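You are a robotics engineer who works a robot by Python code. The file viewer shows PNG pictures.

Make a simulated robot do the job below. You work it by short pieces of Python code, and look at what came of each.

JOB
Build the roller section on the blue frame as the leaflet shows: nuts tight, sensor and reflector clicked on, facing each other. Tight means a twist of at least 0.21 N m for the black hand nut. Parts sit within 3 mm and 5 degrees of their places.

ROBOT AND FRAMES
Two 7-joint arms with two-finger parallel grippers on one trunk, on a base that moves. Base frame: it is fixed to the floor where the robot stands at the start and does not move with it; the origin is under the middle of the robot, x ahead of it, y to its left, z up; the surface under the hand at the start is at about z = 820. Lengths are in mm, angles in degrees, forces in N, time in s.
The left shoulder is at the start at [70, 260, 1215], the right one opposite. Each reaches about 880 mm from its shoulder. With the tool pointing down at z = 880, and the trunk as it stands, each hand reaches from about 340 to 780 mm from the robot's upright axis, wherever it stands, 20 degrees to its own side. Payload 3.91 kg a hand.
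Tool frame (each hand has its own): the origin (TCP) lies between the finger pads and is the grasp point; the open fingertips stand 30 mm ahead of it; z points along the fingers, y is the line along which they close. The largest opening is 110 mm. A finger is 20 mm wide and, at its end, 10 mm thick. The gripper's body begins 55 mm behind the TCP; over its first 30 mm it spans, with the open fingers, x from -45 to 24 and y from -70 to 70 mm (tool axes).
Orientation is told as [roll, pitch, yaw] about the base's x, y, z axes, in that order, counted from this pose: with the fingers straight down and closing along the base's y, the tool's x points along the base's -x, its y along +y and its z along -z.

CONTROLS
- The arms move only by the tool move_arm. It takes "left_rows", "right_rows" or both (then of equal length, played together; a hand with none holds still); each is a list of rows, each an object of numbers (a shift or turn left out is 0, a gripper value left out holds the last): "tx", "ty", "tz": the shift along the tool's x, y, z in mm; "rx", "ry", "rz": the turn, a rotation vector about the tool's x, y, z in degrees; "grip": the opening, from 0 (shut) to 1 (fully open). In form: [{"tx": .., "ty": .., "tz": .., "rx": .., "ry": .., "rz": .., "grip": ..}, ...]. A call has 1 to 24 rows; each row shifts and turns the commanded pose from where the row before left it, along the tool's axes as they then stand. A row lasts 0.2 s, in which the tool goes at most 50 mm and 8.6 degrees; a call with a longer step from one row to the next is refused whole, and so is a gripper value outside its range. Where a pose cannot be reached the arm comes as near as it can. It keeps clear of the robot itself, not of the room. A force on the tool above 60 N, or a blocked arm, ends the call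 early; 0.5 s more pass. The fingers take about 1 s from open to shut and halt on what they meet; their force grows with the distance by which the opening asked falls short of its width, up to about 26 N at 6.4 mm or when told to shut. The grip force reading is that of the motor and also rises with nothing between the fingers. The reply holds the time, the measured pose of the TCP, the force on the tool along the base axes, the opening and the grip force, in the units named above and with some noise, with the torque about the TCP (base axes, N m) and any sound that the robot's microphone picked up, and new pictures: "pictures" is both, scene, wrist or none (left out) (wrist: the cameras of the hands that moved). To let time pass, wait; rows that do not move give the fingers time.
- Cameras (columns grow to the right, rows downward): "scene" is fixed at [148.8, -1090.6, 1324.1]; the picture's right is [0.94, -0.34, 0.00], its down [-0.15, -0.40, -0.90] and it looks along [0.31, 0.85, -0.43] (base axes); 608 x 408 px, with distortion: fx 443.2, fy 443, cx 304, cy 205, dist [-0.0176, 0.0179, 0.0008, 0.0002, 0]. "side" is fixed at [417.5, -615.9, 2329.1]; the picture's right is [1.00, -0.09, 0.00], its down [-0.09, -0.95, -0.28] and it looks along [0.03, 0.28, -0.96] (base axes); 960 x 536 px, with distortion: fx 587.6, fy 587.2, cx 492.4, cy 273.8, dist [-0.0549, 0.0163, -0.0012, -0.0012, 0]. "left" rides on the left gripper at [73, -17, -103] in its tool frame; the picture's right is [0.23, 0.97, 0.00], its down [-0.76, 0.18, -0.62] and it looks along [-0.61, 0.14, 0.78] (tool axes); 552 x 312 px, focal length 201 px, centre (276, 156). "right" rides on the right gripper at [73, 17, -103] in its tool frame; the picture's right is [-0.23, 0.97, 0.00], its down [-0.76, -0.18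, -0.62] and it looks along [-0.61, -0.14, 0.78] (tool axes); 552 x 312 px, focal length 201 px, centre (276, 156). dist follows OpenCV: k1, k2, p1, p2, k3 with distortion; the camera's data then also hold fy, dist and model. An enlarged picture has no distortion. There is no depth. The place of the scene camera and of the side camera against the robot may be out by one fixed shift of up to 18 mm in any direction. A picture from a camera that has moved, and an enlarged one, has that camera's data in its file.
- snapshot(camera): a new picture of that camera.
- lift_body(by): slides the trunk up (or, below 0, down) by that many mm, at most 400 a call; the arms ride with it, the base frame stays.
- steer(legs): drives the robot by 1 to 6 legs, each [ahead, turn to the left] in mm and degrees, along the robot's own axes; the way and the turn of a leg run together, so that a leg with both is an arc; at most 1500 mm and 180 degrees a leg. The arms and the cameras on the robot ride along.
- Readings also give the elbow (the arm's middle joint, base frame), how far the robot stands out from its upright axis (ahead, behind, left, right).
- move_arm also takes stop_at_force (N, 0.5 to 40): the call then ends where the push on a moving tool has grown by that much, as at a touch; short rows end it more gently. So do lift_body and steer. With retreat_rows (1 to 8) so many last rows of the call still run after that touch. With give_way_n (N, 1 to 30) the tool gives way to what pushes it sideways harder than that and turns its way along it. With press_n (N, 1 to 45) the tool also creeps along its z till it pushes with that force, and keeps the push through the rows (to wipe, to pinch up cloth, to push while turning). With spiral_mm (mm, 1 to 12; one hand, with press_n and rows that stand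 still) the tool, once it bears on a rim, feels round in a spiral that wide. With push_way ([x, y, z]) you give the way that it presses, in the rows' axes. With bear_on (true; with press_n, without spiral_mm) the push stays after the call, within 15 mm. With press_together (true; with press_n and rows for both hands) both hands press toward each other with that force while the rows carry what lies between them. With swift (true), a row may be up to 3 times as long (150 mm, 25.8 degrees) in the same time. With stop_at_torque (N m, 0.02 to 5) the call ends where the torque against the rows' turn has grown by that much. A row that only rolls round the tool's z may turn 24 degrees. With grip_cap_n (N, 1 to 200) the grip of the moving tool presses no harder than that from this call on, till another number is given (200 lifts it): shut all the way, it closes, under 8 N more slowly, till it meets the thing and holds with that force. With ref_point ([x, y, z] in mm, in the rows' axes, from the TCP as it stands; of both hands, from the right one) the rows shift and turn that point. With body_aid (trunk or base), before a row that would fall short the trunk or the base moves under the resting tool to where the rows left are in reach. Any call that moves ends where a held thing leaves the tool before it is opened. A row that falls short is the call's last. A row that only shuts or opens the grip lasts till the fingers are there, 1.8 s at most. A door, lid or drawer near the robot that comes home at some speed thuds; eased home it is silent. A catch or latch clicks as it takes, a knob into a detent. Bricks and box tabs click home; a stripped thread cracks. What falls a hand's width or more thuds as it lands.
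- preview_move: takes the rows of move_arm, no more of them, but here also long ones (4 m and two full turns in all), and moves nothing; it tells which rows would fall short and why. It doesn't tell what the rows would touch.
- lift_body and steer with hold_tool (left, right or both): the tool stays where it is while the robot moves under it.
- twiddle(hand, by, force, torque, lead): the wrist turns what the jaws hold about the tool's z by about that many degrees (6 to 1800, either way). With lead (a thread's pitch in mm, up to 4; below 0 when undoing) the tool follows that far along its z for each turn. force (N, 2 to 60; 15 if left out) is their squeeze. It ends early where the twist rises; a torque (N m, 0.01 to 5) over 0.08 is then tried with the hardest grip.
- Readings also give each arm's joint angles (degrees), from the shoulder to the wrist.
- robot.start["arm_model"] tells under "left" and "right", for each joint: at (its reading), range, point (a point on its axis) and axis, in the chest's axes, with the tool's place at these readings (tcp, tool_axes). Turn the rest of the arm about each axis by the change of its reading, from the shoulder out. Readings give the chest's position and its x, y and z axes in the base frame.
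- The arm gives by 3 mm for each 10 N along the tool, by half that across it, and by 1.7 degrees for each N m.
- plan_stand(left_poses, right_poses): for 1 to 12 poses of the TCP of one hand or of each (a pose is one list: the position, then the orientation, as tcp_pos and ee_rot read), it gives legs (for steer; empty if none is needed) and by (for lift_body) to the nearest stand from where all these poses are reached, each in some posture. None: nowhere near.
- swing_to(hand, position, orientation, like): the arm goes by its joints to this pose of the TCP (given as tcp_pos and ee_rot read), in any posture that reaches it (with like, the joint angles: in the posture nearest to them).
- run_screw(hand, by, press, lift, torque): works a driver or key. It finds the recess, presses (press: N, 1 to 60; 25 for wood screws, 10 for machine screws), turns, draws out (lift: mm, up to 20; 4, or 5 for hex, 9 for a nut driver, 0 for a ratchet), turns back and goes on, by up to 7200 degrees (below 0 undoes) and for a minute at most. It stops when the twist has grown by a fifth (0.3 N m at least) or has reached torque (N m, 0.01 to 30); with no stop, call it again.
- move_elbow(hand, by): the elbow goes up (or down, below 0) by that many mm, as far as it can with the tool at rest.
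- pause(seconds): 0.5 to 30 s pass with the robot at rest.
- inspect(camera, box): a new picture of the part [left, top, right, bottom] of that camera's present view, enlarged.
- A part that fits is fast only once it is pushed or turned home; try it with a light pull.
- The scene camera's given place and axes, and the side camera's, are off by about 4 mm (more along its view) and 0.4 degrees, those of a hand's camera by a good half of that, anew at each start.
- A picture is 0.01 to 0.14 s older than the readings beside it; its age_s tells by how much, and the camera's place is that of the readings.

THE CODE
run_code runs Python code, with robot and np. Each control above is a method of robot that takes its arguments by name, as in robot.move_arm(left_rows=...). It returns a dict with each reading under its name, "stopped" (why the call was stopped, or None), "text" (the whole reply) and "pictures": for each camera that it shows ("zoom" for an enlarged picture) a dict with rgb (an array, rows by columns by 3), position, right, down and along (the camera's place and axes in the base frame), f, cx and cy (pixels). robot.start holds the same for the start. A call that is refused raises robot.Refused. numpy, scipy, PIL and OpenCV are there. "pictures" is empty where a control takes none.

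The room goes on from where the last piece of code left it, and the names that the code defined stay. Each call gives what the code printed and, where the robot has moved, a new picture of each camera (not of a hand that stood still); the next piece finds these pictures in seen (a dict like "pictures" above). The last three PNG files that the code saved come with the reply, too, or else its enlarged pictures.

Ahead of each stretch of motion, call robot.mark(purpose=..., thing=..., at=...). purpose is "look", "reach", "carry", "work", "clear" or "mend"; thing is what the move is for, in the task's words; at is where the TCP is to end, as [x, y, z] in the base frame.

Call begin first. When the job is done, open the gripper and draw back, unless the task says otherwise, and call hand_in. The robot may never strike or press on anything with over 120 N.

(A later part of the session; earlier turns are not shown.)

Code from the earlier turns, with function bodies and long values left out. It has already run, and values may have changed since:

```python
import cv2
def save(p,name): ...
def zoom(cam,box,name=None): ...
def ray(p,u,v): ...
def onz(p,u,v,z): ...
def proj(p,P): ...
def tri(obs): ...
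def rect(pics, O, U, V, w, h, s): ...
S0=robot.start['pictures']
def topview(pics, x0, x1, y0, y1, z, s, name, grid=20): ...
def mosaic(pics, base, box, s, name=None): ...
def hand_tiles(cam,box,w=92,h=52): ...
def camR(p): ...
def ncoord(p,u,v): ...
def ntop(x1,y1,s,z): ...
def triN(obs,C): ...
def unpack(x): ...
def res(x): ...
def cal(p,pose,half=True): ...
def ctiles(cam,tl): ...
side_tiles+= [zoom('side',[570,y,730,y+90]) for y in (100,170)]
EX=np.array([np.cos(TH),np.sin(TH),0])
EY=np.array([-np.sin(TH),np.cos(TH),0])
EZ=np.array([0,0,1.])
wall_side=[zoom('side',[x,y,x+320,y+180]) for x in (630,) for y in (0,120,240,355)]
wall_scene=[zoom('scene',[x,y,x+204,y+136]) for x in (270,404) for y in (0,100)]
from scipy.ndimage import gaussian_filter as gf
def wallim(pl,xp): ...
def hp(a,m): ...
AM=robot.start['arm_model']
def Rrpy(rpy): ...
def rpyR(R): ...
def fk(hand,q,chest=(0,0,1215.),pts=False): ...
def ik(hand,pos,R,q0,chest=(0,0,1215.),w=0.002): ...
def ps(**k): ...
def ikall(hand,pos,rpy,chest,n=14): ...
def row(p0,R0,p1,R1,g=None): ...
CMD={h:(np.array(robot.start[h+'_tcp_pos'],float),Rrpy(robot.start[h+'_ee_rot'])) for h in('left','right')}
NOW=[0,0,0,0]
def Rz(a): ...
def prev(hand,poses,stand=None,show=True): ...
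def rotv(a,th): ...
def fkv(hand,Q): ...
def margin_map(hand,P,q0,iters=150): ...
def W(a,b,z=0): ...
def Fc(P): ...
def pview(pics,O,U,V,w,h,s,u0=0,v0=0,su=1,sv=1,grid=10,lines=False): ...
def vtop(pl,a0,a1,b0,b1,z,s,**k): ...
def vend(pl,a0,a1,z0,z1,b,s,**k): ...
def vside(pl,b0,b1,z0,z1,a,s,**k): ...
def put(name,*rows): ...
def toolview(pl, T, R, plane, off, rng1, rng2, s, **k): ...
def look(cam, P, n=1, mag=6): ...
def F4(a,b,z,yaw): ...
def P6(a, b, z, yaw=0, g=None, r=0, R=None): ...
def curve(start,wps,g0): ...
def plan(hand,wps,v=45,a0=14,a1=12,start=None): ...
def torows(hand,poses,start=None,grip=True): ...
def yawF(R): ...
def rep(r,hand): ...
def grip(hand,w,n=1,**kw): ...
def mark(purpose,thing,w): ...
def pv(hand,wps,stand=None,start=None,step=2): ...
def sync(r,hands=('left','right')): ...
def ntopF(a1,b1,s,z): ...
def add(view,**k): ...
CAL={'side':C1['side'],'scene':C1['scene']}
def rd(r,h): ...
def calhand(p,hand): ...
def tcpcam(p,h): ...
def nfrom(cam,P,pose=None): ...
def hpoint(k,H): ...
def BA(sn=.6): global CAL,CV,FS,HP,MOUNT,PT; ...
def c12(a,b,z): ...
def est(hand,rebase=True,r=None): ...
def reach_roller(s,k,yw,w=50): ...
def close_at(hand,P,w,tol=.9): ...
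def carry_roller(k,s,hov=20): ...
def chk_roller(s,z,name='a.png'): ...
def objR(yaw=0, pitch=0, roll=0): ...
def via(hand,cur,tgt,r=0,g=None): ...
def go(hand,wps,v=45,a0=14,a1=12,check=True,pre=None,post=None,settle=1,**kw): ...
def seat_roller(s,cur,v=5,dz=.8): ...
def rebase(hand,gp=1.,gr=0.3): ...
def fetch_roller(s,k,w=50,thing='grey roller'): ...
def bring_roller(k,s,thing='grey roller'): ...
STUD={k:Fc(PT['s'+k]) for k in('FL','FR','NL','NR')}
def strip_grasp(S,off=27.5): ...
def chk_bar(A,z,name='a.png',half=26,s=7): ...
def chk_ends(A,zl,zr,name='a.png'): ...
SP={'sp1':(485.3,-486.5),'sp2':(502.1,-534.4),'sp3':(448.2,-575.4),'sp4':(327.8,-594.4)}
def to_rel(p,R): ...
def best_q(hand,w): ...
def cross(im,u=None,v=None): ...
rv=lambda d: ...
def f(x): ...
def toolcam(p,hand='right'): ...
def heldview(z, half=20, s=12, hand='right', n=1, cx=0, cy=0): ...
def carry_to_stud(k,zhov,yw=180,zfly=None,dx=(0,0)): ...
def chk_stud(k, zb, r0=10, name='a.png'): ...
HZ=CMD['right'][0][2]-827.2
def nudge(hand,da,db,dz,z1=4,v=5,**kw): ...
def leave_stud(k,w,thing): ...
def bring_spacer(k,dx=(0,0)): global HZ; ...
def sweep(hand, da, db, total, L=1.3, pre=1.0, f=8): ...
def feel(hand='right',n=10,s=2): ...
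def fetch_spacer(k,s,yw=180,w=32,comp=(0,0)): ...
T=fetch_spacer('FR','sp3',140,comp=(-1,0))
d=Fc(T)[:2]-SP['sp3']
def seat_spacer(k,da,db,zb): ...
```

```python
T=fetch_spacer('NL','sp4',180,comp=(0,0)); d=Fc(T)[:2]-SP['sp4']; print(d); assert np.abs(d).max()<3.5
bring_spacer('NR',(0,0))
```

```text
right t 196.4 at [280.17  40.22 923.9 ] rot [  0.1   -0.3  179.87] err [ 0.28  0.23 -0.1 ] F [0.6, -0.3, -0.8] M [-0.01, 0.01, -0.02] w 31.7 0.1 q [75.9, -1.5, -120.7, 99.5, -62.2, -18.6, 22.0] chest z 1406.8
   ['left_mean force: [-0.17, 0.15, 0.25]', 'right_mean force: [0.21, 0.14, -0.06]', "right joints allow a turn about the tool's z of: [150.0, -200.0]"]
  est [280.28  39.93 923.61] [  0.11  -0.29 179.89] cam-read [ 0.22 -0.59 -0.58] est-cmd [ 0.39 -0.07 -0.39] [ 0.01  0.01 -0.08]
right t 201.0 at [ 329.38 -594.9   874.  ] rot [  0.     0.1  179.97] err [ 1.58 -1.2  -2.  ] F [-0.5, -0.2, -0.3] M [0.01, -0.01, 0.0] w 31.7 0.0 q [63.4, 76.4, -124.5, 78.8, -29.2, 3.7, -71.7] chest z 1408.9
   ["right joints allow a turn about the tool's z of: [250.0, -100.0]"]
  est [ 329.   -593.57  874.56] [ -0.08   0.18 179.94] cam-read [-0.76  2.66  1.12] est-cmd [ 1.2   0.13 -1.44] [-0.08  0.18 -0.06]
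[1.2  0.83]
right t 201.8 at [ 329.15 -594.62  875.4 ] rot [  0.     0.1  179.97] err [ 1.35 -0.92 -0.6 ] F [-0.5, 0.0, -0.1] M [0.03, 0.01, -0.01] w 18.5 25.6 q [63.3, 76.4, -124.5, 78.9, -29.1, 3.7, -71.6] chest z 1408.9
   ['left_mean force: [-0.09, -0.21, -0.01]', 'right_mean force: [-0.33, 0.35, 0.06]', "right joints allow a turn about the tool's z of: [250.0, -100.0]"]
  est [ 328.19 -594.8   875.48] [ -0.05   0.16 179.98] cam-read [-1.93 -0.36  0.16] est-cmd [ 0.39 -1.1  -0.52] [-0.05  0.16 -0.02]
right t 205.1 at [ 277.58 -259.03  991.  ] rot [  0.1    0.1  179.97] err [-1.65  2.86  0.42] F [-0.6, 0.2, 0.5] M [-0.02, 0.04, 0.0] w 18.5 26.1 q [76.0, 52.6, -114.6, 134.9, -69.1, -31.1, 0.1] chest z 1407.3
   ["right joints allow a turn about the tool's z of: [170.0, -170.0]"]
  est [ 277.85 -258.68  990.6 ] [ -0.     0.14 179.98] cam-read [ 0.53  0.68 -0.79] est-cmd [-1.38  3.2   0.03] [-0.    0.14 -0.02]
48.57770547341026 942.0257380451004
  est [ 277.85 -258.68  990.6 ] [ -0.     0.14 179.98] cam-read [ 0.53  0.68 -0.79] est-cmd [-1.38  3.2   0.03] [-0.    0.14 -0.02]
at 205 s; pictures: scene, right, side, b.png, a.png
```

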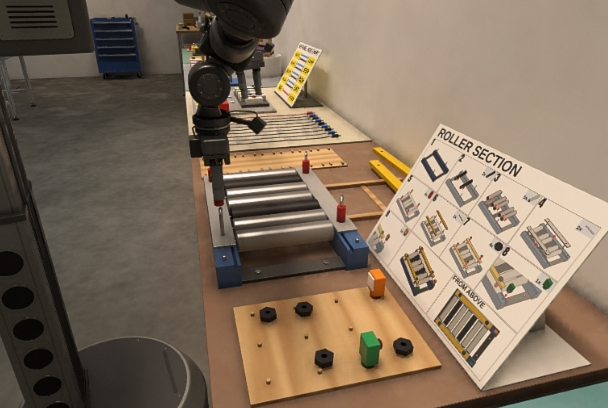

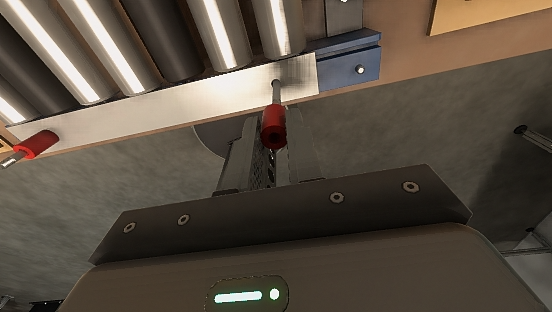

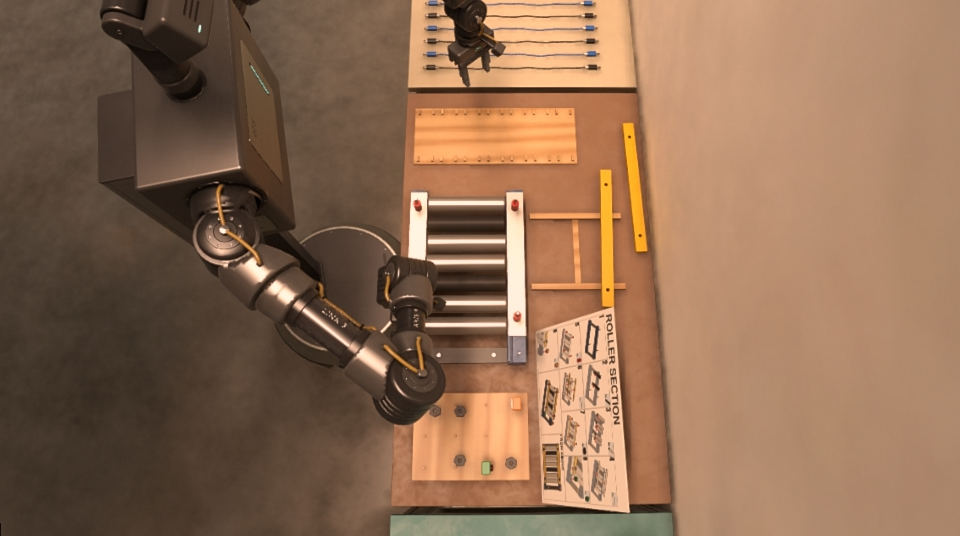

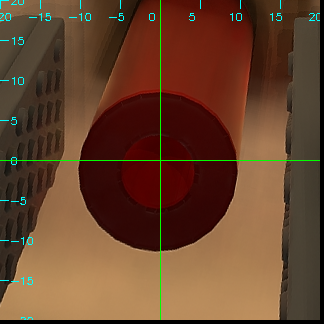

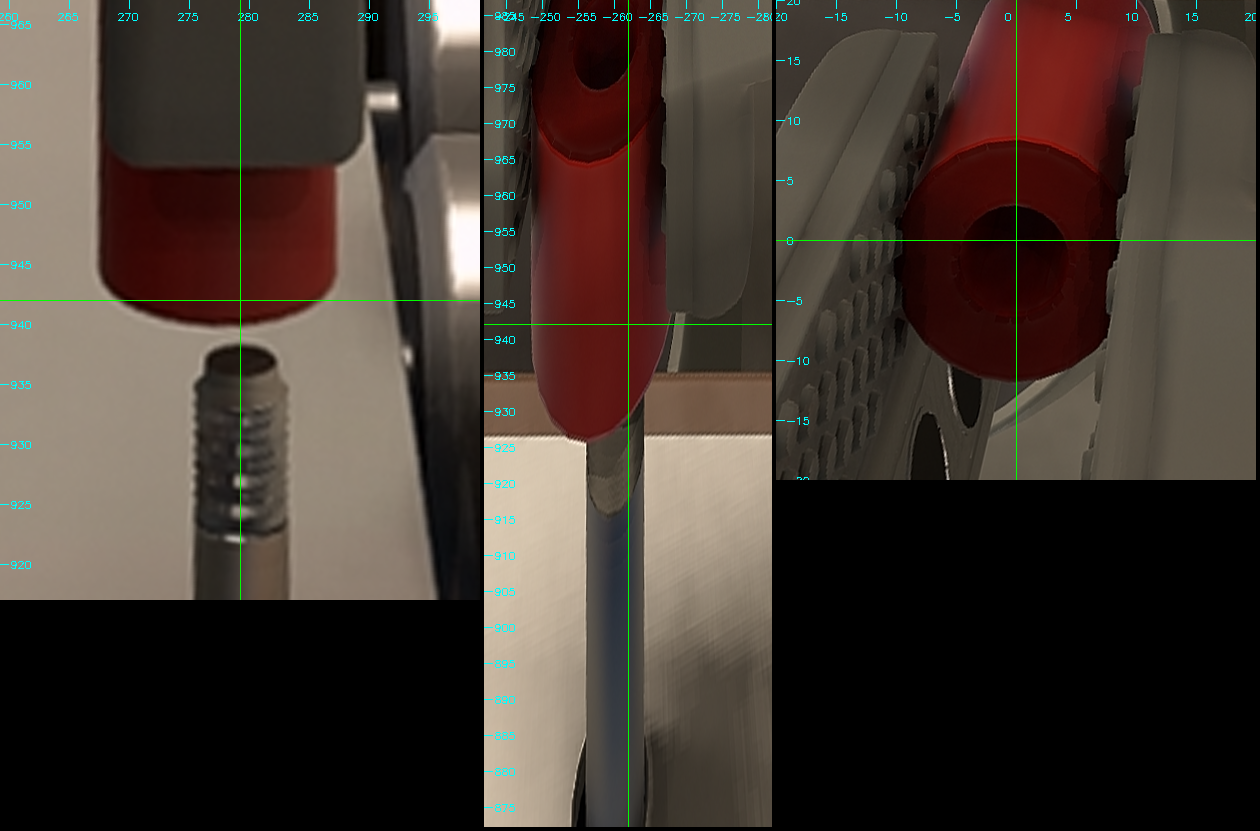

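```python
seat_spacer('NR',-1.6,1.5,943.6)
```

```text
right t 206.9 at [ 279.18 -261.2   970.9 ] rot [ -0.3    0.2  179.87] err [-1.65  2.19 48.72] F [0.8, 3.0, -1.8] M [0.09, -0.03, 0.0] w 18.5 25.9 q [73.5, 53.0, -115.4, 131.4, -65.1, -32.6, -5.1] chest z 1407.1
STOPPED stopped in row 7 (right hand): the force on the tool changed by as much as was asked; the commanded pose now lies on the row's line, as far along as the tool got
   ["right joints allow a turn about the tool's z of: [170.0, -160.0]", "stopped in row 7 (right hand): the force on the tool changed by as much as was asked; the commanded pose now lies on the row's line, as far along as the tool got"]
right t 230.6 at [ 279.1 -261.4  921. ] rot [  0.1    0.4  179.27] err [ -0.08  -0.21 -49.9 ] F [2.9, 1.0, 8.7] M [0.03, -0.02, 0.08] w 17.7 26.1 q [63.9, 52.3, -111.8, 123.3, -60.3, -36.1, -13.2] chest z 1407.2
   ['left_mean force: [0.0, -0.04, 0.07]', 'right_mean force: [0.54, 2.85, 5.86]', "right joints allow a turn about the tool's z of: [180.0, -160.0]", 'the right tool went since the first touch: [-0.6, 0.1, -0.4]']
  est [ 279.28 -261.5   920.7 ] [  0.01   0.33 179.23] cam-read [ 0.37 -0.19 -0.59] est-cmd [ 0.18 -0.1  -0.3 ] [-0.09 -0.07 -0.04]
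872.1260556450084
  est [ 279.28 -261.5   920.7 ] [  0.01   0.33 179.23] cam-read [ 0.37 -0.19 -0.59] est-cmd [ 0.18 -0.1  -0.3 ] [-0.09 -0.07 -0.04]
at 231 s; pictures: scene, right, side, a.png
```

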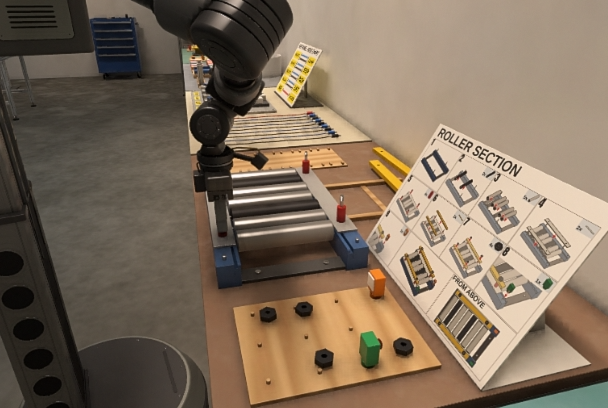

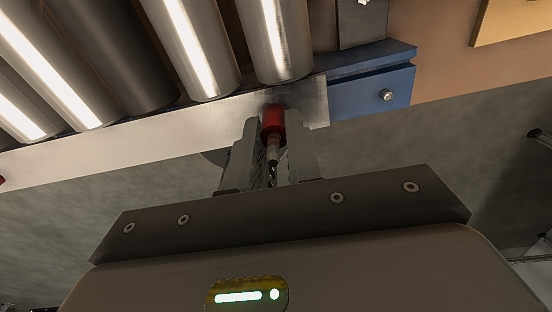

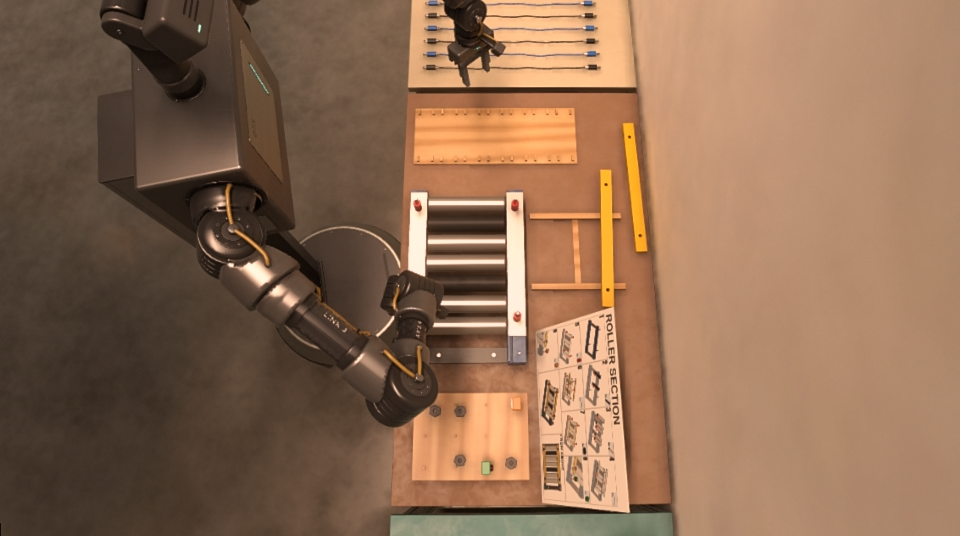

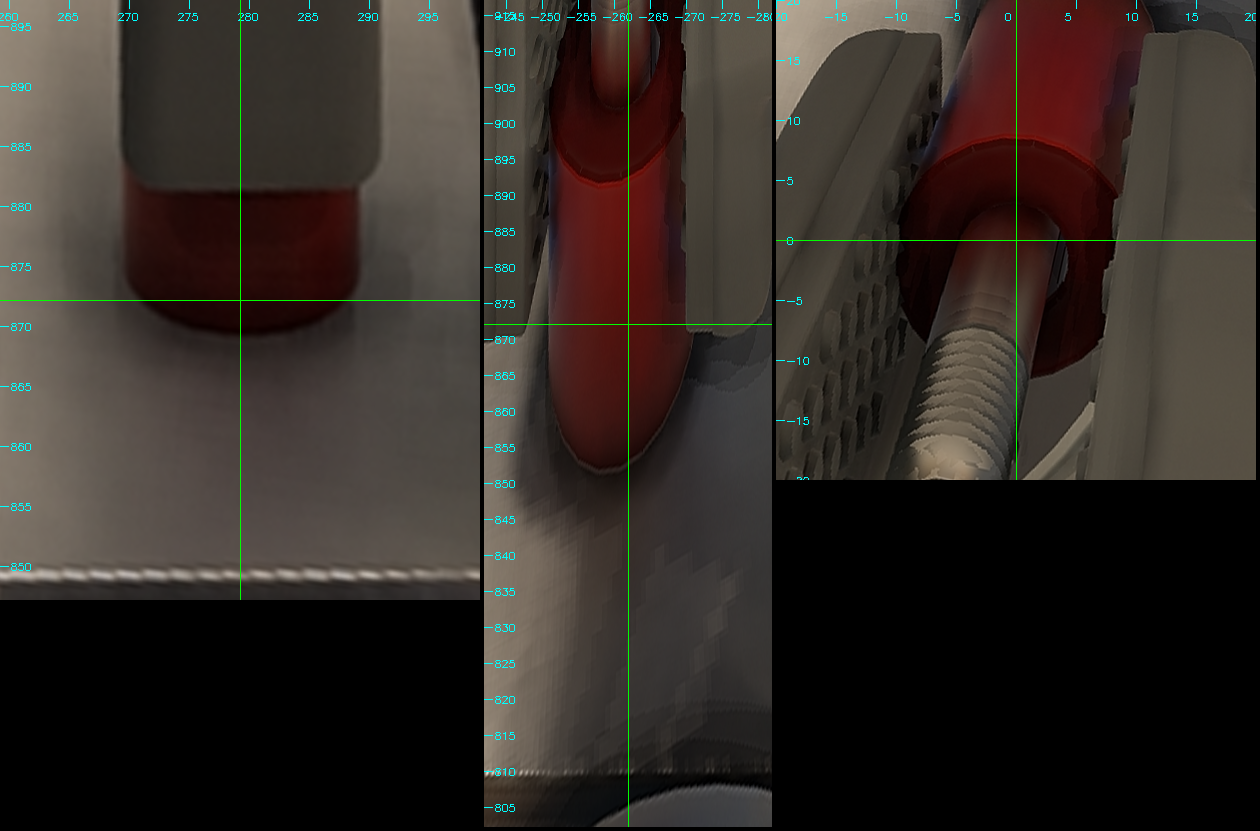

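```python
cd=ctiles('side',side_tiles)
put('a.png',vtop(cd,760,925,-90,335,832.6,4,grid=10),vtop(cd,760,815,-240,185,845,4,grid=10))
ws=ctiles('side',wall_side); wc=ctiles('scene',wall_scene)
def wallim(pl,xp): return rect(pl,EX*xp+EY*330+EZ*1300,-EY,-EZ,600,420,0.7).astype(float).mean(2)
out=[]
for xp in range(900,926,2):
    a=wallim(ws,xp); b=wallim(wc,xp)
    m=np.zeros_like(a,bool); m[8:190,8:-8]=True; m[190:280,8:170]=True
    def hp2(a): a=np.log(a+1)*m; return gf(a,2.5)/(gf(m*1.,2.5)+1e-6)-gf(a,12)/(gf(m*1.,12)+1e-6)
    out.append((xp,round(np.corrcoef(hp2(a)[m],hp2(b)[m])[0,1],3)))
print(out)
sc=cal(S0['scene'],CAL['scene']); print('next leaflet',[onz(sc,u,v,820).round(0) for u,v in((290,108),(274,91))])
zz=zoom('side',[240,200,420,380]); save(zz,'b.png'); zb_=cal(zz,CAL['side'])
zc=zoom('scene',[0,190,240,408]); save(zc,'c.png'); zc_=cal(zc,CAL['scene'])
```

```text
[(900, np.float64(-0.03)), (902, np.float64(0.041)), (904, np.float64(0.162)), (906, np.float64(0.296)), (908, np.float64(0.421)), (910, np.float64(0.538)), (912, np.float64(0.612)), (914, np.float64(0.616)), (916, np.float64(0.537)), (918, np.float64(0.405)), (920, np.float64(0.266)), (922, np.float64(0.15)), (924, np.float64(0.073))]
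next leaflet [array([807., 965., 820.]), array([ 851., 1396.,  820.])]
at 231 s; pictures: a.png, b.png, c.png
```

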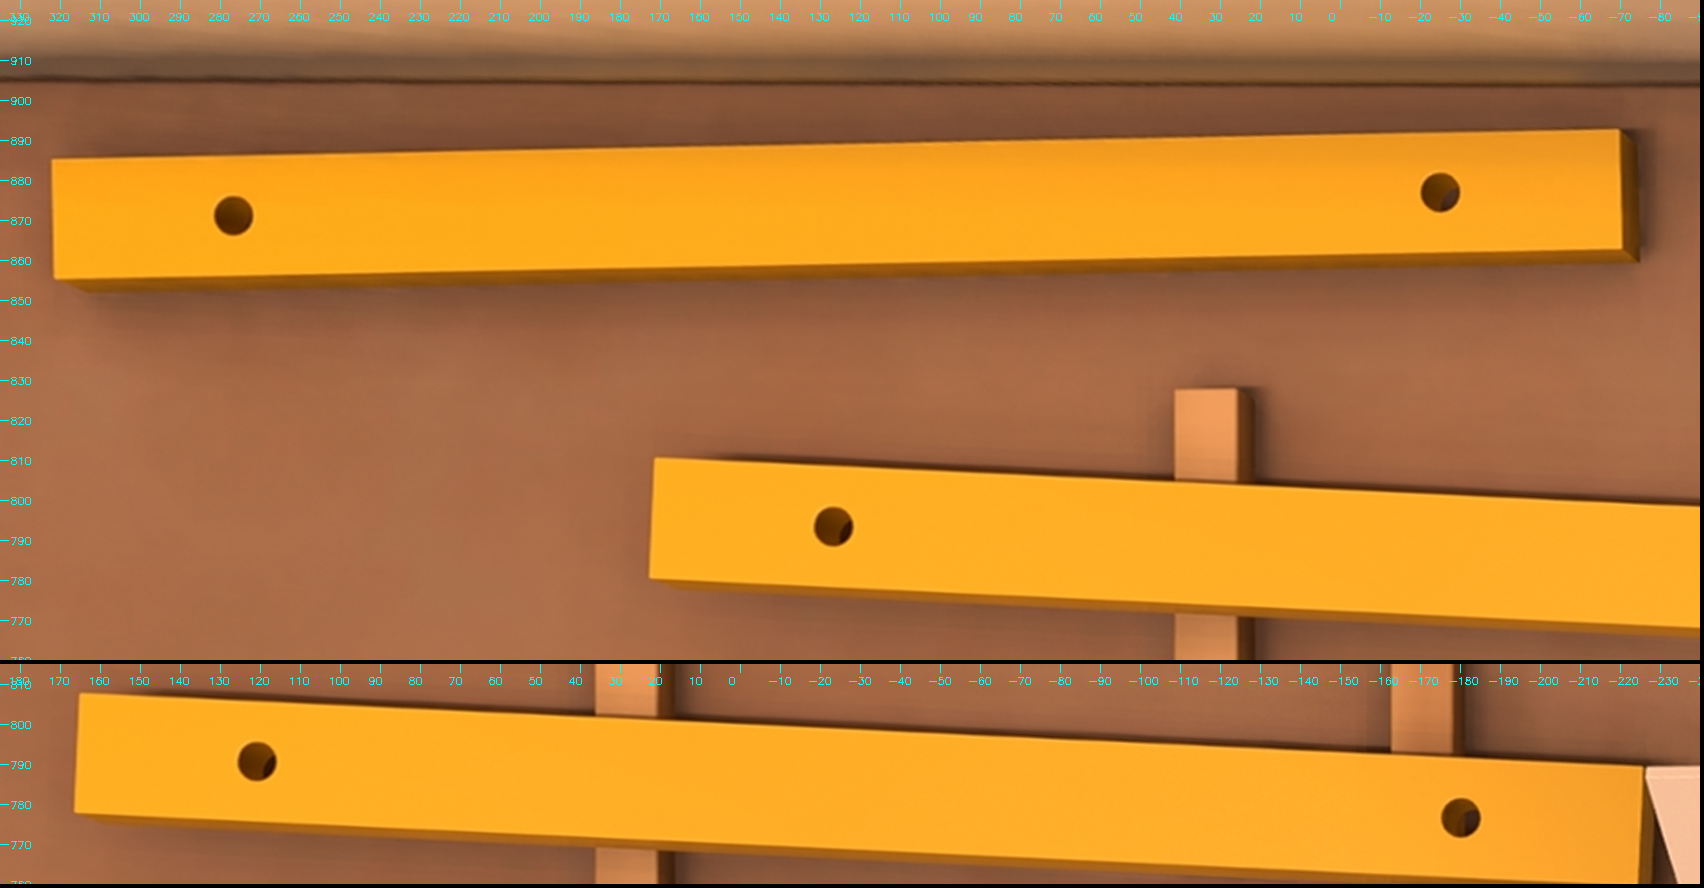

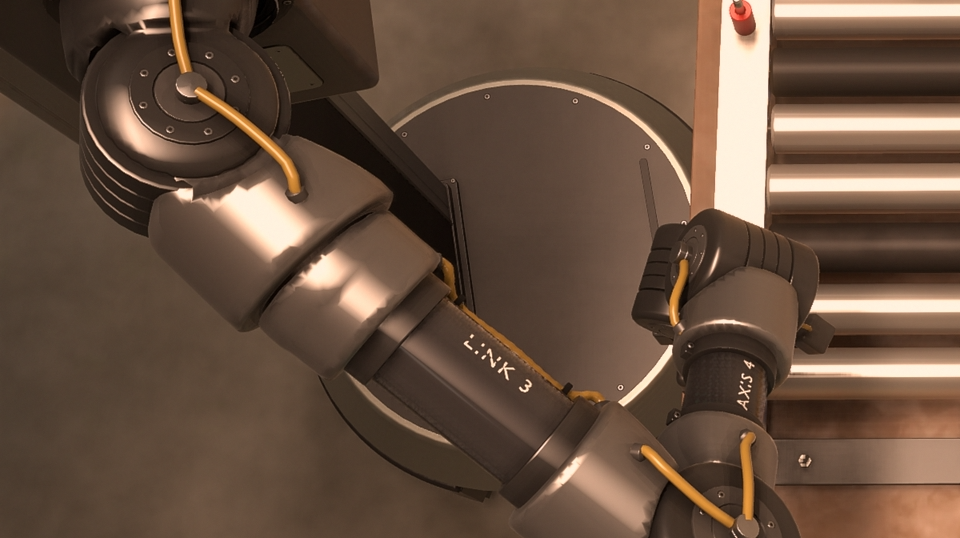

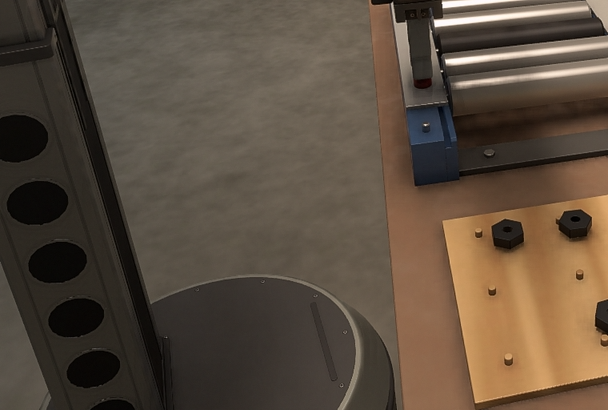

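```python
from PIL import Image
s=robot.snapshot(camera='side'); Image.fromarray(s['pictures']['side']['rgb']).save('side.png')
s=robot.snapshot(camera='scene'); Image.fromarray(s['pictures']['scene']['rgb']).save('scene.png')
```

```text
at 231 s; pictures: side.png, scene.png
```

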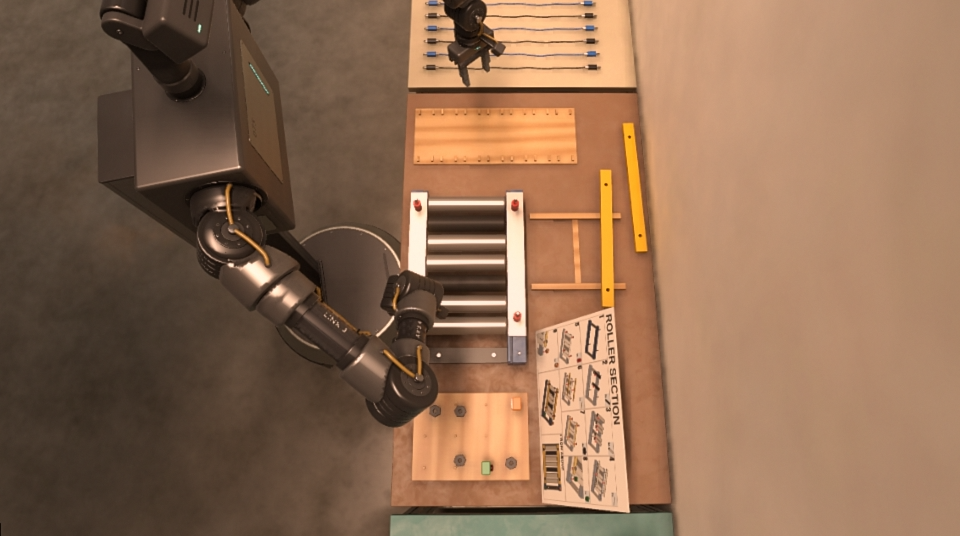

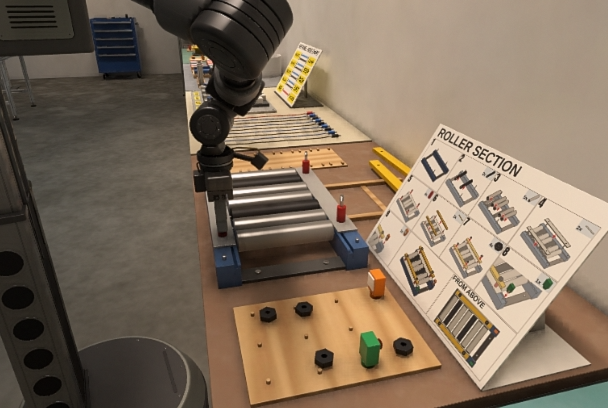

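```python
def margins(stand,pts):
    D=Rz(-stand[2]); P=np.array([D@(W(*p)-[stand[0],stand[1],stand[3]]) for p in pts]); P[:,1]*=-1
    Q,M,J=margin_map('left',P,AM['left']['at']); return np.round(M),J
def arc(st,L,T):
    h=np.radians(st[2]); t=np.radians(T)
    c=L if abs(t)<1e-6 else L*np.sin(t/2)/(t/2)
    return [st[0]+c*np.cos(h+t/2),st[1]+c*np.sin(h+t/2),st[2]+T]
st0=[-83.4,1.5,6.8]
pts=[(783.6,-29.7,850),(783.6,-29.7,960),(535.5,-111.7,930),(535.5,-111.7,975),(846,125.7,853),(846,125.7,980)]
for L in(230,260,290):
  for T in(10,18,26,34):
    s=arc(st0,L,T); print(L,T,np.round(s))
    for tr in(190,120,60,0):
        print('    ',tr,*margins(s+[tr],pts))
```

```text
230 10 [141.  48.  17.]
     190 [-1. -1. -1. -1. -1. -1.] [3 2 1 3 2 2]
     120 [-1. -1. -1. -1. -1. -1.] [2 2 3 2 3 2]
     60 [-1. -1. -1. -1. -1. -1.] [2 2 2 2 2 2]
     0 [-1. -1. -1. -1. -1. -1.] [3 2 2 2 2 2]
230 18 [137.  64.  25.]
     190 [-1. -1. -1. -1. -1. -1.] [3 1 1 1 3 2]
     120 [-1. -1. -1. -1. -1. -1.] [1 3 3 2 2 2]
     60 [-1. -1. -1. -1. -1. -1.] [2 2 2 2 2 2]
     0 [-1. -1. -1. -1. -1. -1.] [3 3 3 2 2 3]
230 26 [131.  79.  33.]
     190 [-1. -1. -1. -1. -1. -1.] [3 3 1 1 2 3]
     120 [-1. -1. -1. -1. -1. -1.] [1 1 1 1 1 3]
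     60 [-1. -1. -1. -1. -1. -1.] [3 3 1 2 6 3]
     0 [-1. -1. -1. -1. -1. -1.] [3 2 1 1 3 3]
230 34 [124.  93.  41.]
     190 [-1. -1. -1. -1. -1. -1.] [1 1 1 1 3 1]
     120 [-1. -1. -1. -1. -1. -1.] [1 3 1 1 3 3]
     60 [-1. -1. -1. -1. -1. -1.] [3 3 1 1 3 3]
     0 [-1. -1. -1. -1. -1. -1.] [2 3 1 1 3 3]
260 10 [171.  55.  17.]
     190 [-1. -1. -1. -1. -1. -1.] [2 3 1 3 2 3]
     120 [-1. -1. -1. -1. -1. -1.] [3 2 6 3 3 3]
     60 [-1. -1. -1. -1. -1. -1.] [2 2 3 2 3 2]
     0 [-1. -1. -1. -1. -1. -1.] [2 3 2 6 3 3]
260 18 [166.  72.  25.]
     190 [-1. -1. -1. -1. -1. -1.] [3 1 1 1 3 3]
     120 [-1. -1. -1. -1. -1. -1.] [3 6 1 2 3 2]
     60 [-1. -1. -1. -1. -1. -1.] [6 3 3 1 3 2]
     0 [-1. -1. -1. -1. -1. -1.] [3 3 2 3 2 2]
260 26 [159.  89.  33.]
     190 [-1. -1. -1. -1. -1. -1.] [3 3 1 1 3 3]
     120 [-1. -1. -1. -1. -1. -1.] [3 1 1 1 2 3]
     60 [-1. -1. -1. -1. -1. -1.] [3 1 1 3 3 2]
     0 [-1. -1. -1. -1. -1. -1.] [3 2 1 1 3 2]
260 34 [151. 105.  41.]
     190 [-1. -1. -1. -1. -1. -1.] [1 3 1 1 3 3]
     120 [-1. -1. -1. -1. -1. -1.] [1 3 1 1 6 2]
     60 [-1. -1. -1. -1. -1. -1.] [1 3 1 1 2 3]
     0 [-1. -1. -1. -1. -1. -1.] [1 3 1 1 2 3]
290 10 [200.  61.  17.]
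     190 [-1. -1. -1. -1. -1. -1.] [3 2 1 6 3 3]
     120 [-1. -1. -1. -1. -1. -1.] [2 3 3 2 2 3]
     60 [-1. -1. -1. -1. -1. -1.] [3 2 3 1 2 2]
     0 [-1. -1. -1. -1. -1. -1.] [3 2 3 3 3 2]
290 18 [194.  80.  25.]
     190 [-1. -1. -1. -1. -1. -1.] [3 3 1 1 2 2]
     120 [-1. -1. -1. -1. -1. -1.] [3 3 1 1 2 2]
     60 [-1. -1. -1. -1. -1. -1.] [3 2 6 1 2 3]
     0 [-1. -1. -1. -1. -1. -1.] [3 3 3 3 2 2]
290 26 [187.  99.  33.]
     190 [-1. -1. -1. -1. -1. -1.] [3 6 1 1 3 3]
     120 [-1. -1. -1. -1. -1. -1.] [1 2 1 1 2 2]
     60 [-1. -1. -1. -1. -1. -1.] [3 3 1 1 3 2]
     0 [-1. -1. -1. -1. -1. -1.] [3 3 1 1 2 2]
290 34 [178. 117.  41.]
     190 [-1. -1. -1. -1. -1. -1.] [1 3 1 1 1 3]
     120 [-1. -1. -1. -1. -1. -1.] [1 3 1 1 3 2]
     60 [-1. -1. -1. -1. -1. -1.] [1 6 1 1 1 3]
     0 [-1. -1. -1. -1. -1. -1.] [3 1 1 1 3 3]
at 231 s; pictures: none, as the robot has not moved
```

```python
print(AM['left']['tcp'],AM['left']['range'],AM['right']['range'])
def margins(stand,pts):
    D=Rz(-stand[2]); P=np.array([D@(W(*p)-[stand[0],stand[1],stand[3]+1215]) for p in pts]); P[:,1]*=-1
    Q,M,J=margin_map('left',P,AM['left']['at']); return np.round(M),J
for L in(230,260,290):
  for T in(10,18,26,34):
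    s=arc(st0,L,T); print(L,T,np.round(s))
    for tr in(190,120,60,0):
        print('    ',tr,*margins(s+[tr],pts))
```

```text
[316.3, 14.2, -29.4] [[-66.0, 170.0], [-23.0, 147.0], [-147.0, 147.0], [2.0, 144.0], [-84.0, 84.0], [-115.0, 115.0], [-172.0, 172.0]] [[-66.0, 170.0], [-23.0, 147.0], [-147.0, 147.0], [2.0, 144.0], [-84.0, 84.0], [-115.0, 115.0], [-172.0, 172.0]]
230 10 [141.  48.  17.]
     190 [31. 26. 19. 12. -1.  6.] [5 5 4 4 2 3]
     120 [28. 23.  8.  2. -1. 19.] [5 5 4 4 3 3]
     60 [25. 21. -1. -1.  7. 18.] [5 5 4 4 3 5]
     0 [23. 19. -1. -1. 19. 16.] [5 5 4 4 3 3]
230 18 [137.  64.  25.]
     190 [34. 27. 15.  8. -1. 24.] [5 5 4 4 3 5]
     120 [29. 23.  4. -1. 26. 21.] [5 5 4 4 5 5]
     60 [26. 19. -1. -1. 24. 19.] [5 5 4 4 5 5]
     0 [22. 16. -1. -1. 22. 17.] [5 5 3 3 5 5]
230 26 [131.  79.  33.]
     190 [36. 27. 13.  6. 30. 25.] [5 5 4 4 4 5]
     120 [31. 21.  2. -1. 28. 22.] [5 5 4 4 5 5]
     60 [26. 16. -1. -1. 25. 19.] [5 5 4 4 5 5]
     0 [20. 11. -1. -1. 22. 16.] [5 5 4 4 5 5]
230 34 [124.  93.  41.]
     190 [41. 29. 13.  6. 34. 26.] [5 5 4 4 5 5]
     120 [34. 19.  2. -1. 30. 21.] [5 5 4 4 5 5]
     60 [26. 10. -1. -1. 26. 17.] [5 5 4 4 5 5]
     0 [17.  1. -1. -1. 21. 13.] [5 5 4 4 5 5]
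260 10 [171.  55.  17.]
     190 [32. 26. 15.  7. -1. 23.] [5 5 4 4 3 5]
     120 [28. 23.  3. -1. 18. 21.] [5 5 4 4 3 5]
     60 [25. 21. -1. -1. 23. 20.] [5 5 4 4 5 5]
     0 [23. 19. -1. -1. 22. 19.] [5 5 4 3 5 5]
260 18 [166.  72.  25.]
     190 [34. 27. 12.  4. 26. 25.] [5 5 4 4 4 5]
     120 [29. 22. -1. -1. 27. 22.] [5 5 4 4 5 5]
     60 [25. 19. -1. -1. 25. 20.] [5 5 4 3 5 5]
     0 [22. 16. -1. -1. 23. 18.] [5 5 3 3 5 5]
260 26 [159.  89.  33.]
     190 [37. 27. 11.  3. 32. 25.] [5 5 4 4 5 5]
     120 [31. 21. -1. -1. 28. 22.] [5 5 4 4 5 5]
     60 [26. 15. -1. -1. 25. 19.] [5 5 4 4 5 5]
     0 [20. 10. -1. -1. 22. 16.] [5 5 4 4 5 5]
260 34 [151. 105.  41.]
     190 [42. 29. 12.  4. 35. 26.] [5 5 4 4 5 5]
     120 [35. 18.  0. -1. 30. 20.] [5 5 4 4 5 5]
     60 [26.  7. -1. -1. 26. 16.] [5 5 4 4 5 5]
     0 [16. -1. -1. -1. 21. 12.] [5 3 4 4 5 5]
290 10 [200.  61.  17.]
     190 [32. 26. 11.  3. 14. 24.] [5 5 4 4 3 5]
     120 [28. 23. -1. -1. 25. 23.] [5 5 4 4 5 5]
     60 [25. 21. -1. -1. 24. 22.] [5 5 3 3 5 5]
     0 [23. 19. -1. -1. 23. 20.] [5 5 3 3 5 5]
290 18 [194.  80.  25.]
     190 [34. 27.  9.  0. 30. 25.] [5 5 4 4 5 5]
     120 [29. 22. -1. -1. 27. 23.] [5 5 4 3 5 5]
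     60 [25. 18. -1. -1. 25. 21.] [5 5 3 3 5 5]
     0 [21. 15. -1. -1. 23. 19.] [5 5 3 3 5 5]
290 26 [187.  99.  33.]
     190 [38. 27.  9.  1. 33. 26.] [5 5 4 4 5 5]
     120 [32. 20. -1. -1. 29. 22.] [5 5 4 4 5 5]
     60 [25. 14. -1. -1. 25. 19.] [5 5 4 4 5 5]
     0 [19.  8. -1. -1. 22. 16.] [5 5 4 4 5 5]
290 34 [178. 117.  41.]
     190 [44. 30. 10.  3. 36. 26.] [5 5 4 4 5 5]
     120 [36. 17. -1. -1. 30. 20.] [5 5 4 4 5 5]
     60 [27.  4. -1. -1. 25. 15.] [5 5 4 4 5 5]
     0 [15. -1. -1. -1. 21. 11.] [5 5 4 4 5 5]
at 231 s; pictures: none, as the robot has not moved
```

```python
put('a.png',[cv2.resize(S0['left']['rgb'],None,fx=1.5,fy=1.5),cv2.resize(S0['right']['rgb'],None,fx=1.5,fy=1.5)],[cv2.resize(robot.snapshot(camera=h)['pictures'][h]['rgb'],None,fx=1.5,fy=1.5) for h in('left','right')])
z=zoom('scene',[60,60,300,408],'b.png')
for L in(170,200,230):
  for T in(22,28,34,40):
    s=arc(st0,L,T); print(L,T,np.round(s),*margins(s+[192],pts))
```

```text
170 22 [77. 53. 29.] [34. 27. 22. 15. -1.  3.] [5 5 4 4 3 3]
170 28 [74. 61. 35.] [36. 28. 20. 13. -1. 24.] [5 5 4 4 3 5]
170 34 [70. 69. 41.] [38. 29. 19. 12.  1. 25.] [5 5 4 4 3 5]
170 40 [65. 77. 47.] [42. 30. 19. 13. 23. 26.] [5 5 4 4 4 5]
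200 22 [106.  62.  29.] [34. 27. 18. 11. -1. 23.] [5 5 4 4 3 5]
200 28 [102.  72.  35.] [37. 28. 16.  9.  9. 25.] [5 5 4 4 3 5]
200 34 [97. 81. 41.] [40. 29. 16.  9. 29. 26.] [5 5 4 4 4 5]
200 40 [92. 90. 47.] [44. 31. 17. 10. 36. 26.] [5 5 4 4 5 5]
230 22 [134.  71.  29.] [35. 27. 14.  7. 14. 25.] [5 5 4 4 3 5]
230 28 [129.  82.  35.] [37. 28. 14.  6. 33. 25.] [5 5 4 4 5 5]
230 34 [124.  93.  41.] [41. 29. 14.  7. 34. 26.] [5 5 4 4 5 5]
230 40 [118. 103.  47.] [46. 32. 15.  8. 37. 26.] [5 5 4 4 5 5]
at 231 s; pictures: a.png, b.png
```

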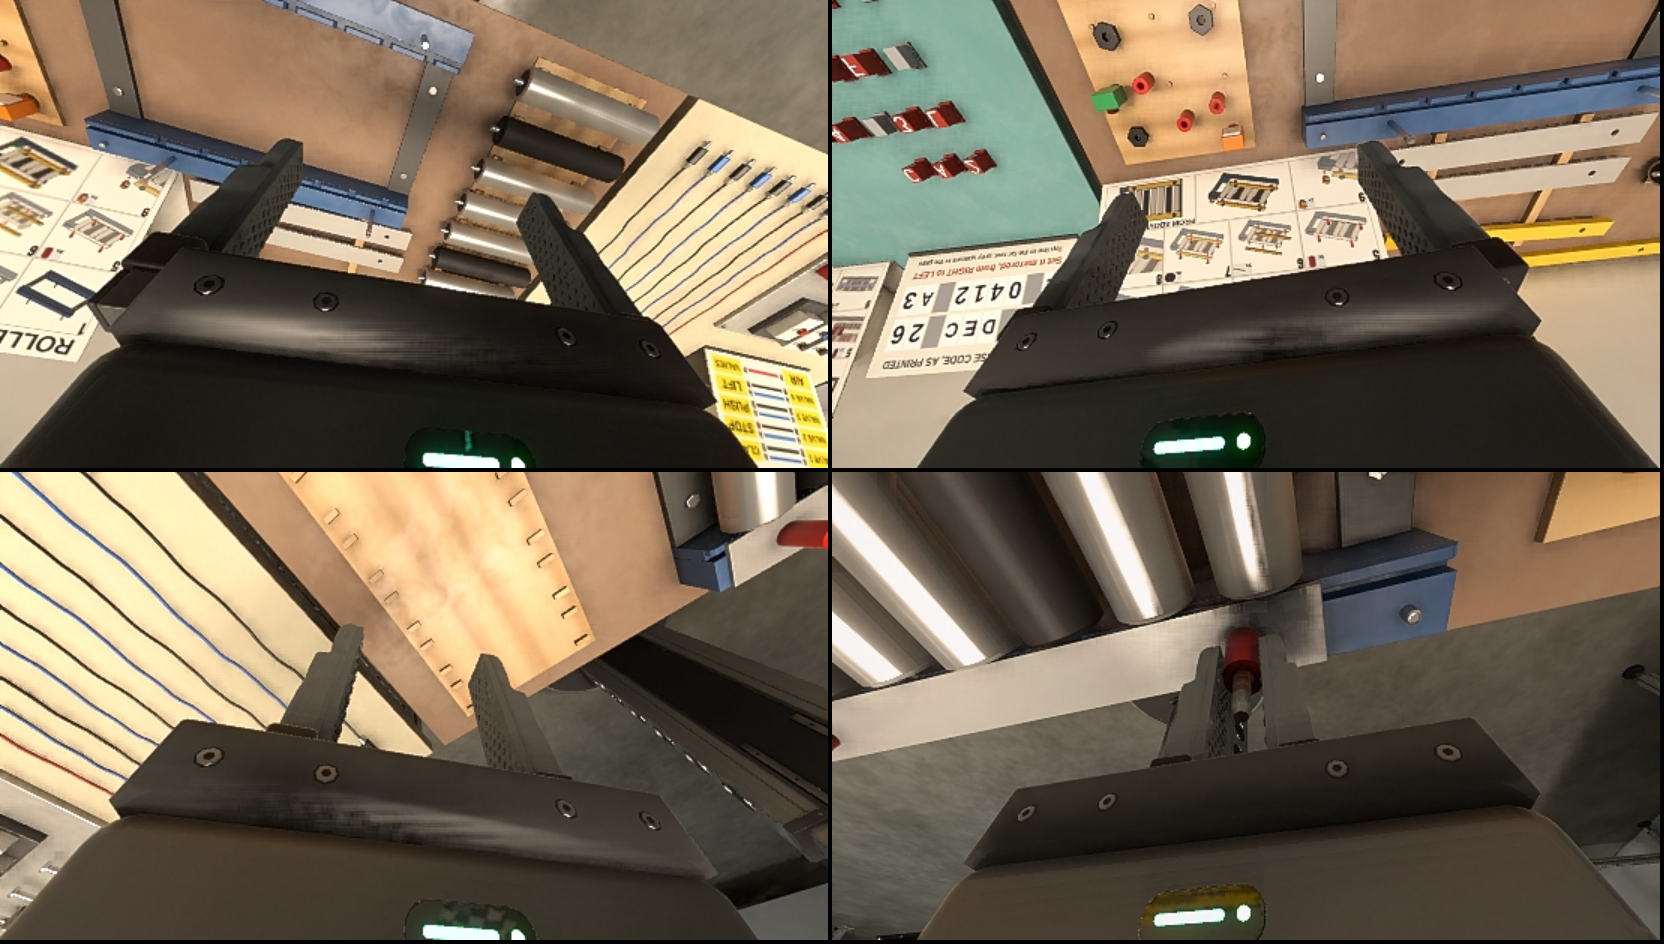

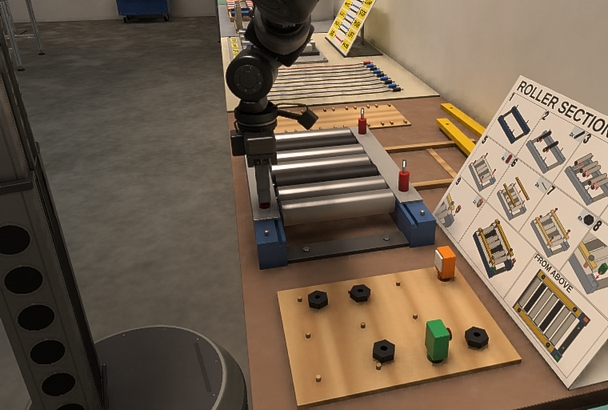

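```python
pl=[cal(zoom('side',[250,190,410,370]),CAL['side'])]
pl2=[cal(zoom('side',[360,40,520,130]),CAL['side'])]
c=Fc([-83.4,1.5,0])
put('a.png',[vtop(pl,c[0]-320,c[0]+320,c[1]-320,c[1]+320,300,1.2,grid=50),vtop(pl2,180,380,300,520,820,3.5,grid=20)])
print(c)
```

```text
[-83.22  -5.73   0.  ]
at 231 s; pictures: a.png
```

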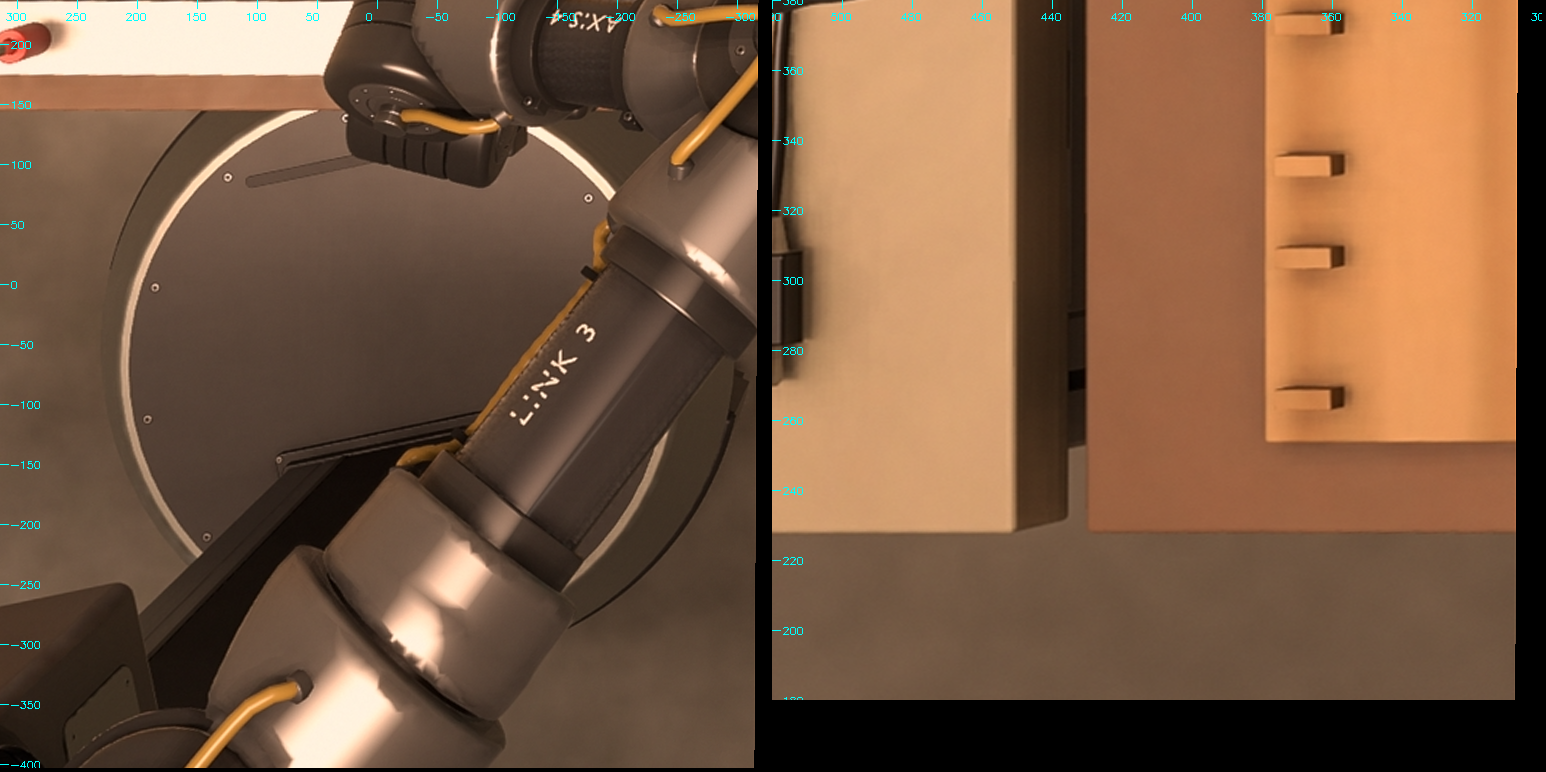

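```python
for x in(80,100,120):
  for y in (20,50):
    for h in(30,36,42):
        f=Fc([x,y,0]); print((x,y,h),'leg',round(np.hypot(255-f[0],355-f[1])-284),*margins([x,y,h,192],pts))
print('nuts')
pts2=[(279.3,-111.7,930),(279.3,-111.7,975),(279.3,38.7,935),(279.3,38.7,975),(279.3,-262,935),(279.3,-262,975),(535.5,38.8,935),(535.5,-262,935),(331.6,-486.8,850),(394,-605,850),(517.8,-611.9,850),(457,-622,870),(274.4,-350,900),(274.4,-350,960),(540,-350,900)]
for s in([-83,1.5,6.8],[-55,0,4],[-60,0,0],[-70,0,0],[-70,0,4],[-60,-30,0],[-60,-30,4],[-80,0,-2],[-50,-20,8]):
    print(s,*margins(s+[192],pts2))
```

```text
(80, 20, 30) leg 89 [33. 27. 21. 14. -1. -1.] [5 5 4 4 4 3]
(80, 20, 36) leg 89 [35. 27. 18. 11. -1. 24.] [5 5 4 4 3 5]
(80, 20, 42) leg 89 [38. 28. 16.  9.  1. 25.] [5 5 4 4 3 5]
(80, 50, 30) leg 64 [34. 27. 21. 14. -1. 10.] [5 5 4 4 4 3]
(80, 50, 36) leg 64 [36. 28. 18. 11. -1. 24.] [5 5 4 4 3 5]
(80, 50, 42) leg 64 [39. 29. 17. 10. 12. 25.] [5 5 4 4 3 5]
(100, 20, 30) leg 78 [34. 27. 18. 11. -1. 19.] [5 5 4 4 4 3]
(100, 20, 36) leg 78 [36. 27. 15.  8. -1. 24.] [5 5 4 4 3 5]
(100, 20, 42) leg 78 [38. 28. 14.  6. 22. 25.] [5 5 4 4 3 5]
(100, 50, 30) leg 53 [34. 27. 18. 11. -1. 23.] [5 5 4 4 3 5]
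(100, 50, 36) leg 53 [36. 28. 16.  8.  5. 25.] [5 5 4 4 3 5]
(100, 50, 42) leg 53 [39. 29. 14.  7. 28. 26.] [5 5 4 4 4 5]
(120, 20, 30) leg 68 [34. 27. 15.  8. -1. 23.] [5 5 4 4 3 5]
(120, 20, 36) leg 68 [36. 27. 13.  5. 14. 25.] [5 5 4 4 3 5]
(120, 20, 42) leg 68 [38. 28. 11.  4. 33. 26.] [5 5 4 4 5 5]
(120, 50, 30) leg 42 [35. 27. 15.  8. -1. 24.] [5 5 4 4 3 5]
(120, 50, 36) leg 42 [37. 28. 13.  6. 25. 25.] [5 5 4 4 4 5]
(120, 50, 42) leg 42 [40. 29. 12.  5. 34. 26.] [5 5 4 4 5 5]
nuts
[-83, 1.5, 6.8] [23. 18. 21. 21. 18. 12. 17. 28. 45. 43. -1. 31. 26. 17. 31.] [5 4 2 2 4 4 2 5 5 5 4 4 4 4 5]
[-55, 0, 4] [22. 16. 17. 17. 16.  9. 16. 28. 44. 43. -1. 39. 24. 14. 31.] [5 4 2 2 4 4 2 5 5 5 3 5 4 4 5]
[-60, 0, 0] [22. 20. 15. 14. 19. 13.  6. 27. 41. 40. -1. 31. 27. 17. 30.] [5 4 2 2 4 4 2 5 5 5 3 4 4 4 5]
[-70, 0, 0] [23. 21. 15. 15. 21. 14.  3. 27. 40. 40. -1. 26. 28. 18. 29.] [5 4 2 2 4 4 2 5 5 5 3 4 4 4 5]
[-70, 0, 4] [22. 18. 18. 18. 18. 12. 13. 28. 43. 42. -1. 33. 26. 16. 30.] [5 4 2 2 4 4 2 5 5 5 3 4 4 4 5]
[-60, -30, 0] [22. 22. 11. 11. 19. 13. -1. 27. 40. 40. -1. 36. 25. 15. 29.] [5 4 2 2 4 4 2 5 5 5 3 5 4 4 5]
[-60, -30, 4] [22. 19. 14. 13. 17. 10.  8. 27. 43. 42. 15. 38. 23. 13. 30.] [5 4 2 2 4 4 2 5 5 5 3 5 4 4 5]
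[-80, 0, -2] [23. 23. 14. 13. 24. 18. -1. 27. 39. 38. -1. 16. 30. 21. 29.] [5 5 2 2 4 4 2 5 5 5 4 3 5 4 5]
[-50, -20, 8] [21. 13. 18. 17. 13.  6. 20. 28. 47. 47. 25. 41. 21. 10. 31.] [4 4 2 2 4 4 2 5 4 5 4 5 4 4 5]
at 231 s; pictures: none, as the robot has not moved
```

```python
SB=arc(arc(st0,100,0),95,35)+[NOW[3]]; print(SB)
def moved(p,R,stand,frm=None):
    frm=NOW if frm is None else frm; D=Rz(stand[2]-frm[2])
    return D@(p-[frm[0],frm[1],frm[3]])+[stand[0],stand[1],stand[3]],D@R
up=(W(279.3,-261.7,995),CMD['right'][1]); s0=moved(*up,SB); print(Fc(s0[0]),yawF(s0[1]))
def pseq(lst,stand):
    return prev('right',[list(w['p'])+list(rpyR(w['R'])) for w in lst],stand)
for yw in(90,270):
    print('--- yaw',yw)
    L=[dict(p=s0[0],R=s0[1]),P6(660,10,980,(214+yw)/2),P6(783.6,-29.7,920,yw-2.7),P6(783.6,-29.7,854,yw-2.7),P6(783.6,-29.7,930,yw-2.7),P6(660,-70,985,yw),P6(535.5,-111.7,985,yw),P6(535.5,-111.7,960,yw),P6(535.5,-111.7,932,yw),P6(535.5,-111.7,975,yw),P6(700,20,975,yw),P6(846,125.7,920,yw),P6(846,125.7,852,yw),P6(846,125.7,900,yw),P6(700,100,990,yw)]
    pseq(L,SB)
```

```text
[np.float64(101.13991453222941), np.float64(51.829251376712385), 41.8, 191.79999999999995]
[538.11  58.48 995.  ] [   0.1     0.4  -145.61]
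--- yaw 90
every row is in reach
--- yaw 270
every row is in reach
at 231 s; pictures: scene, side
```

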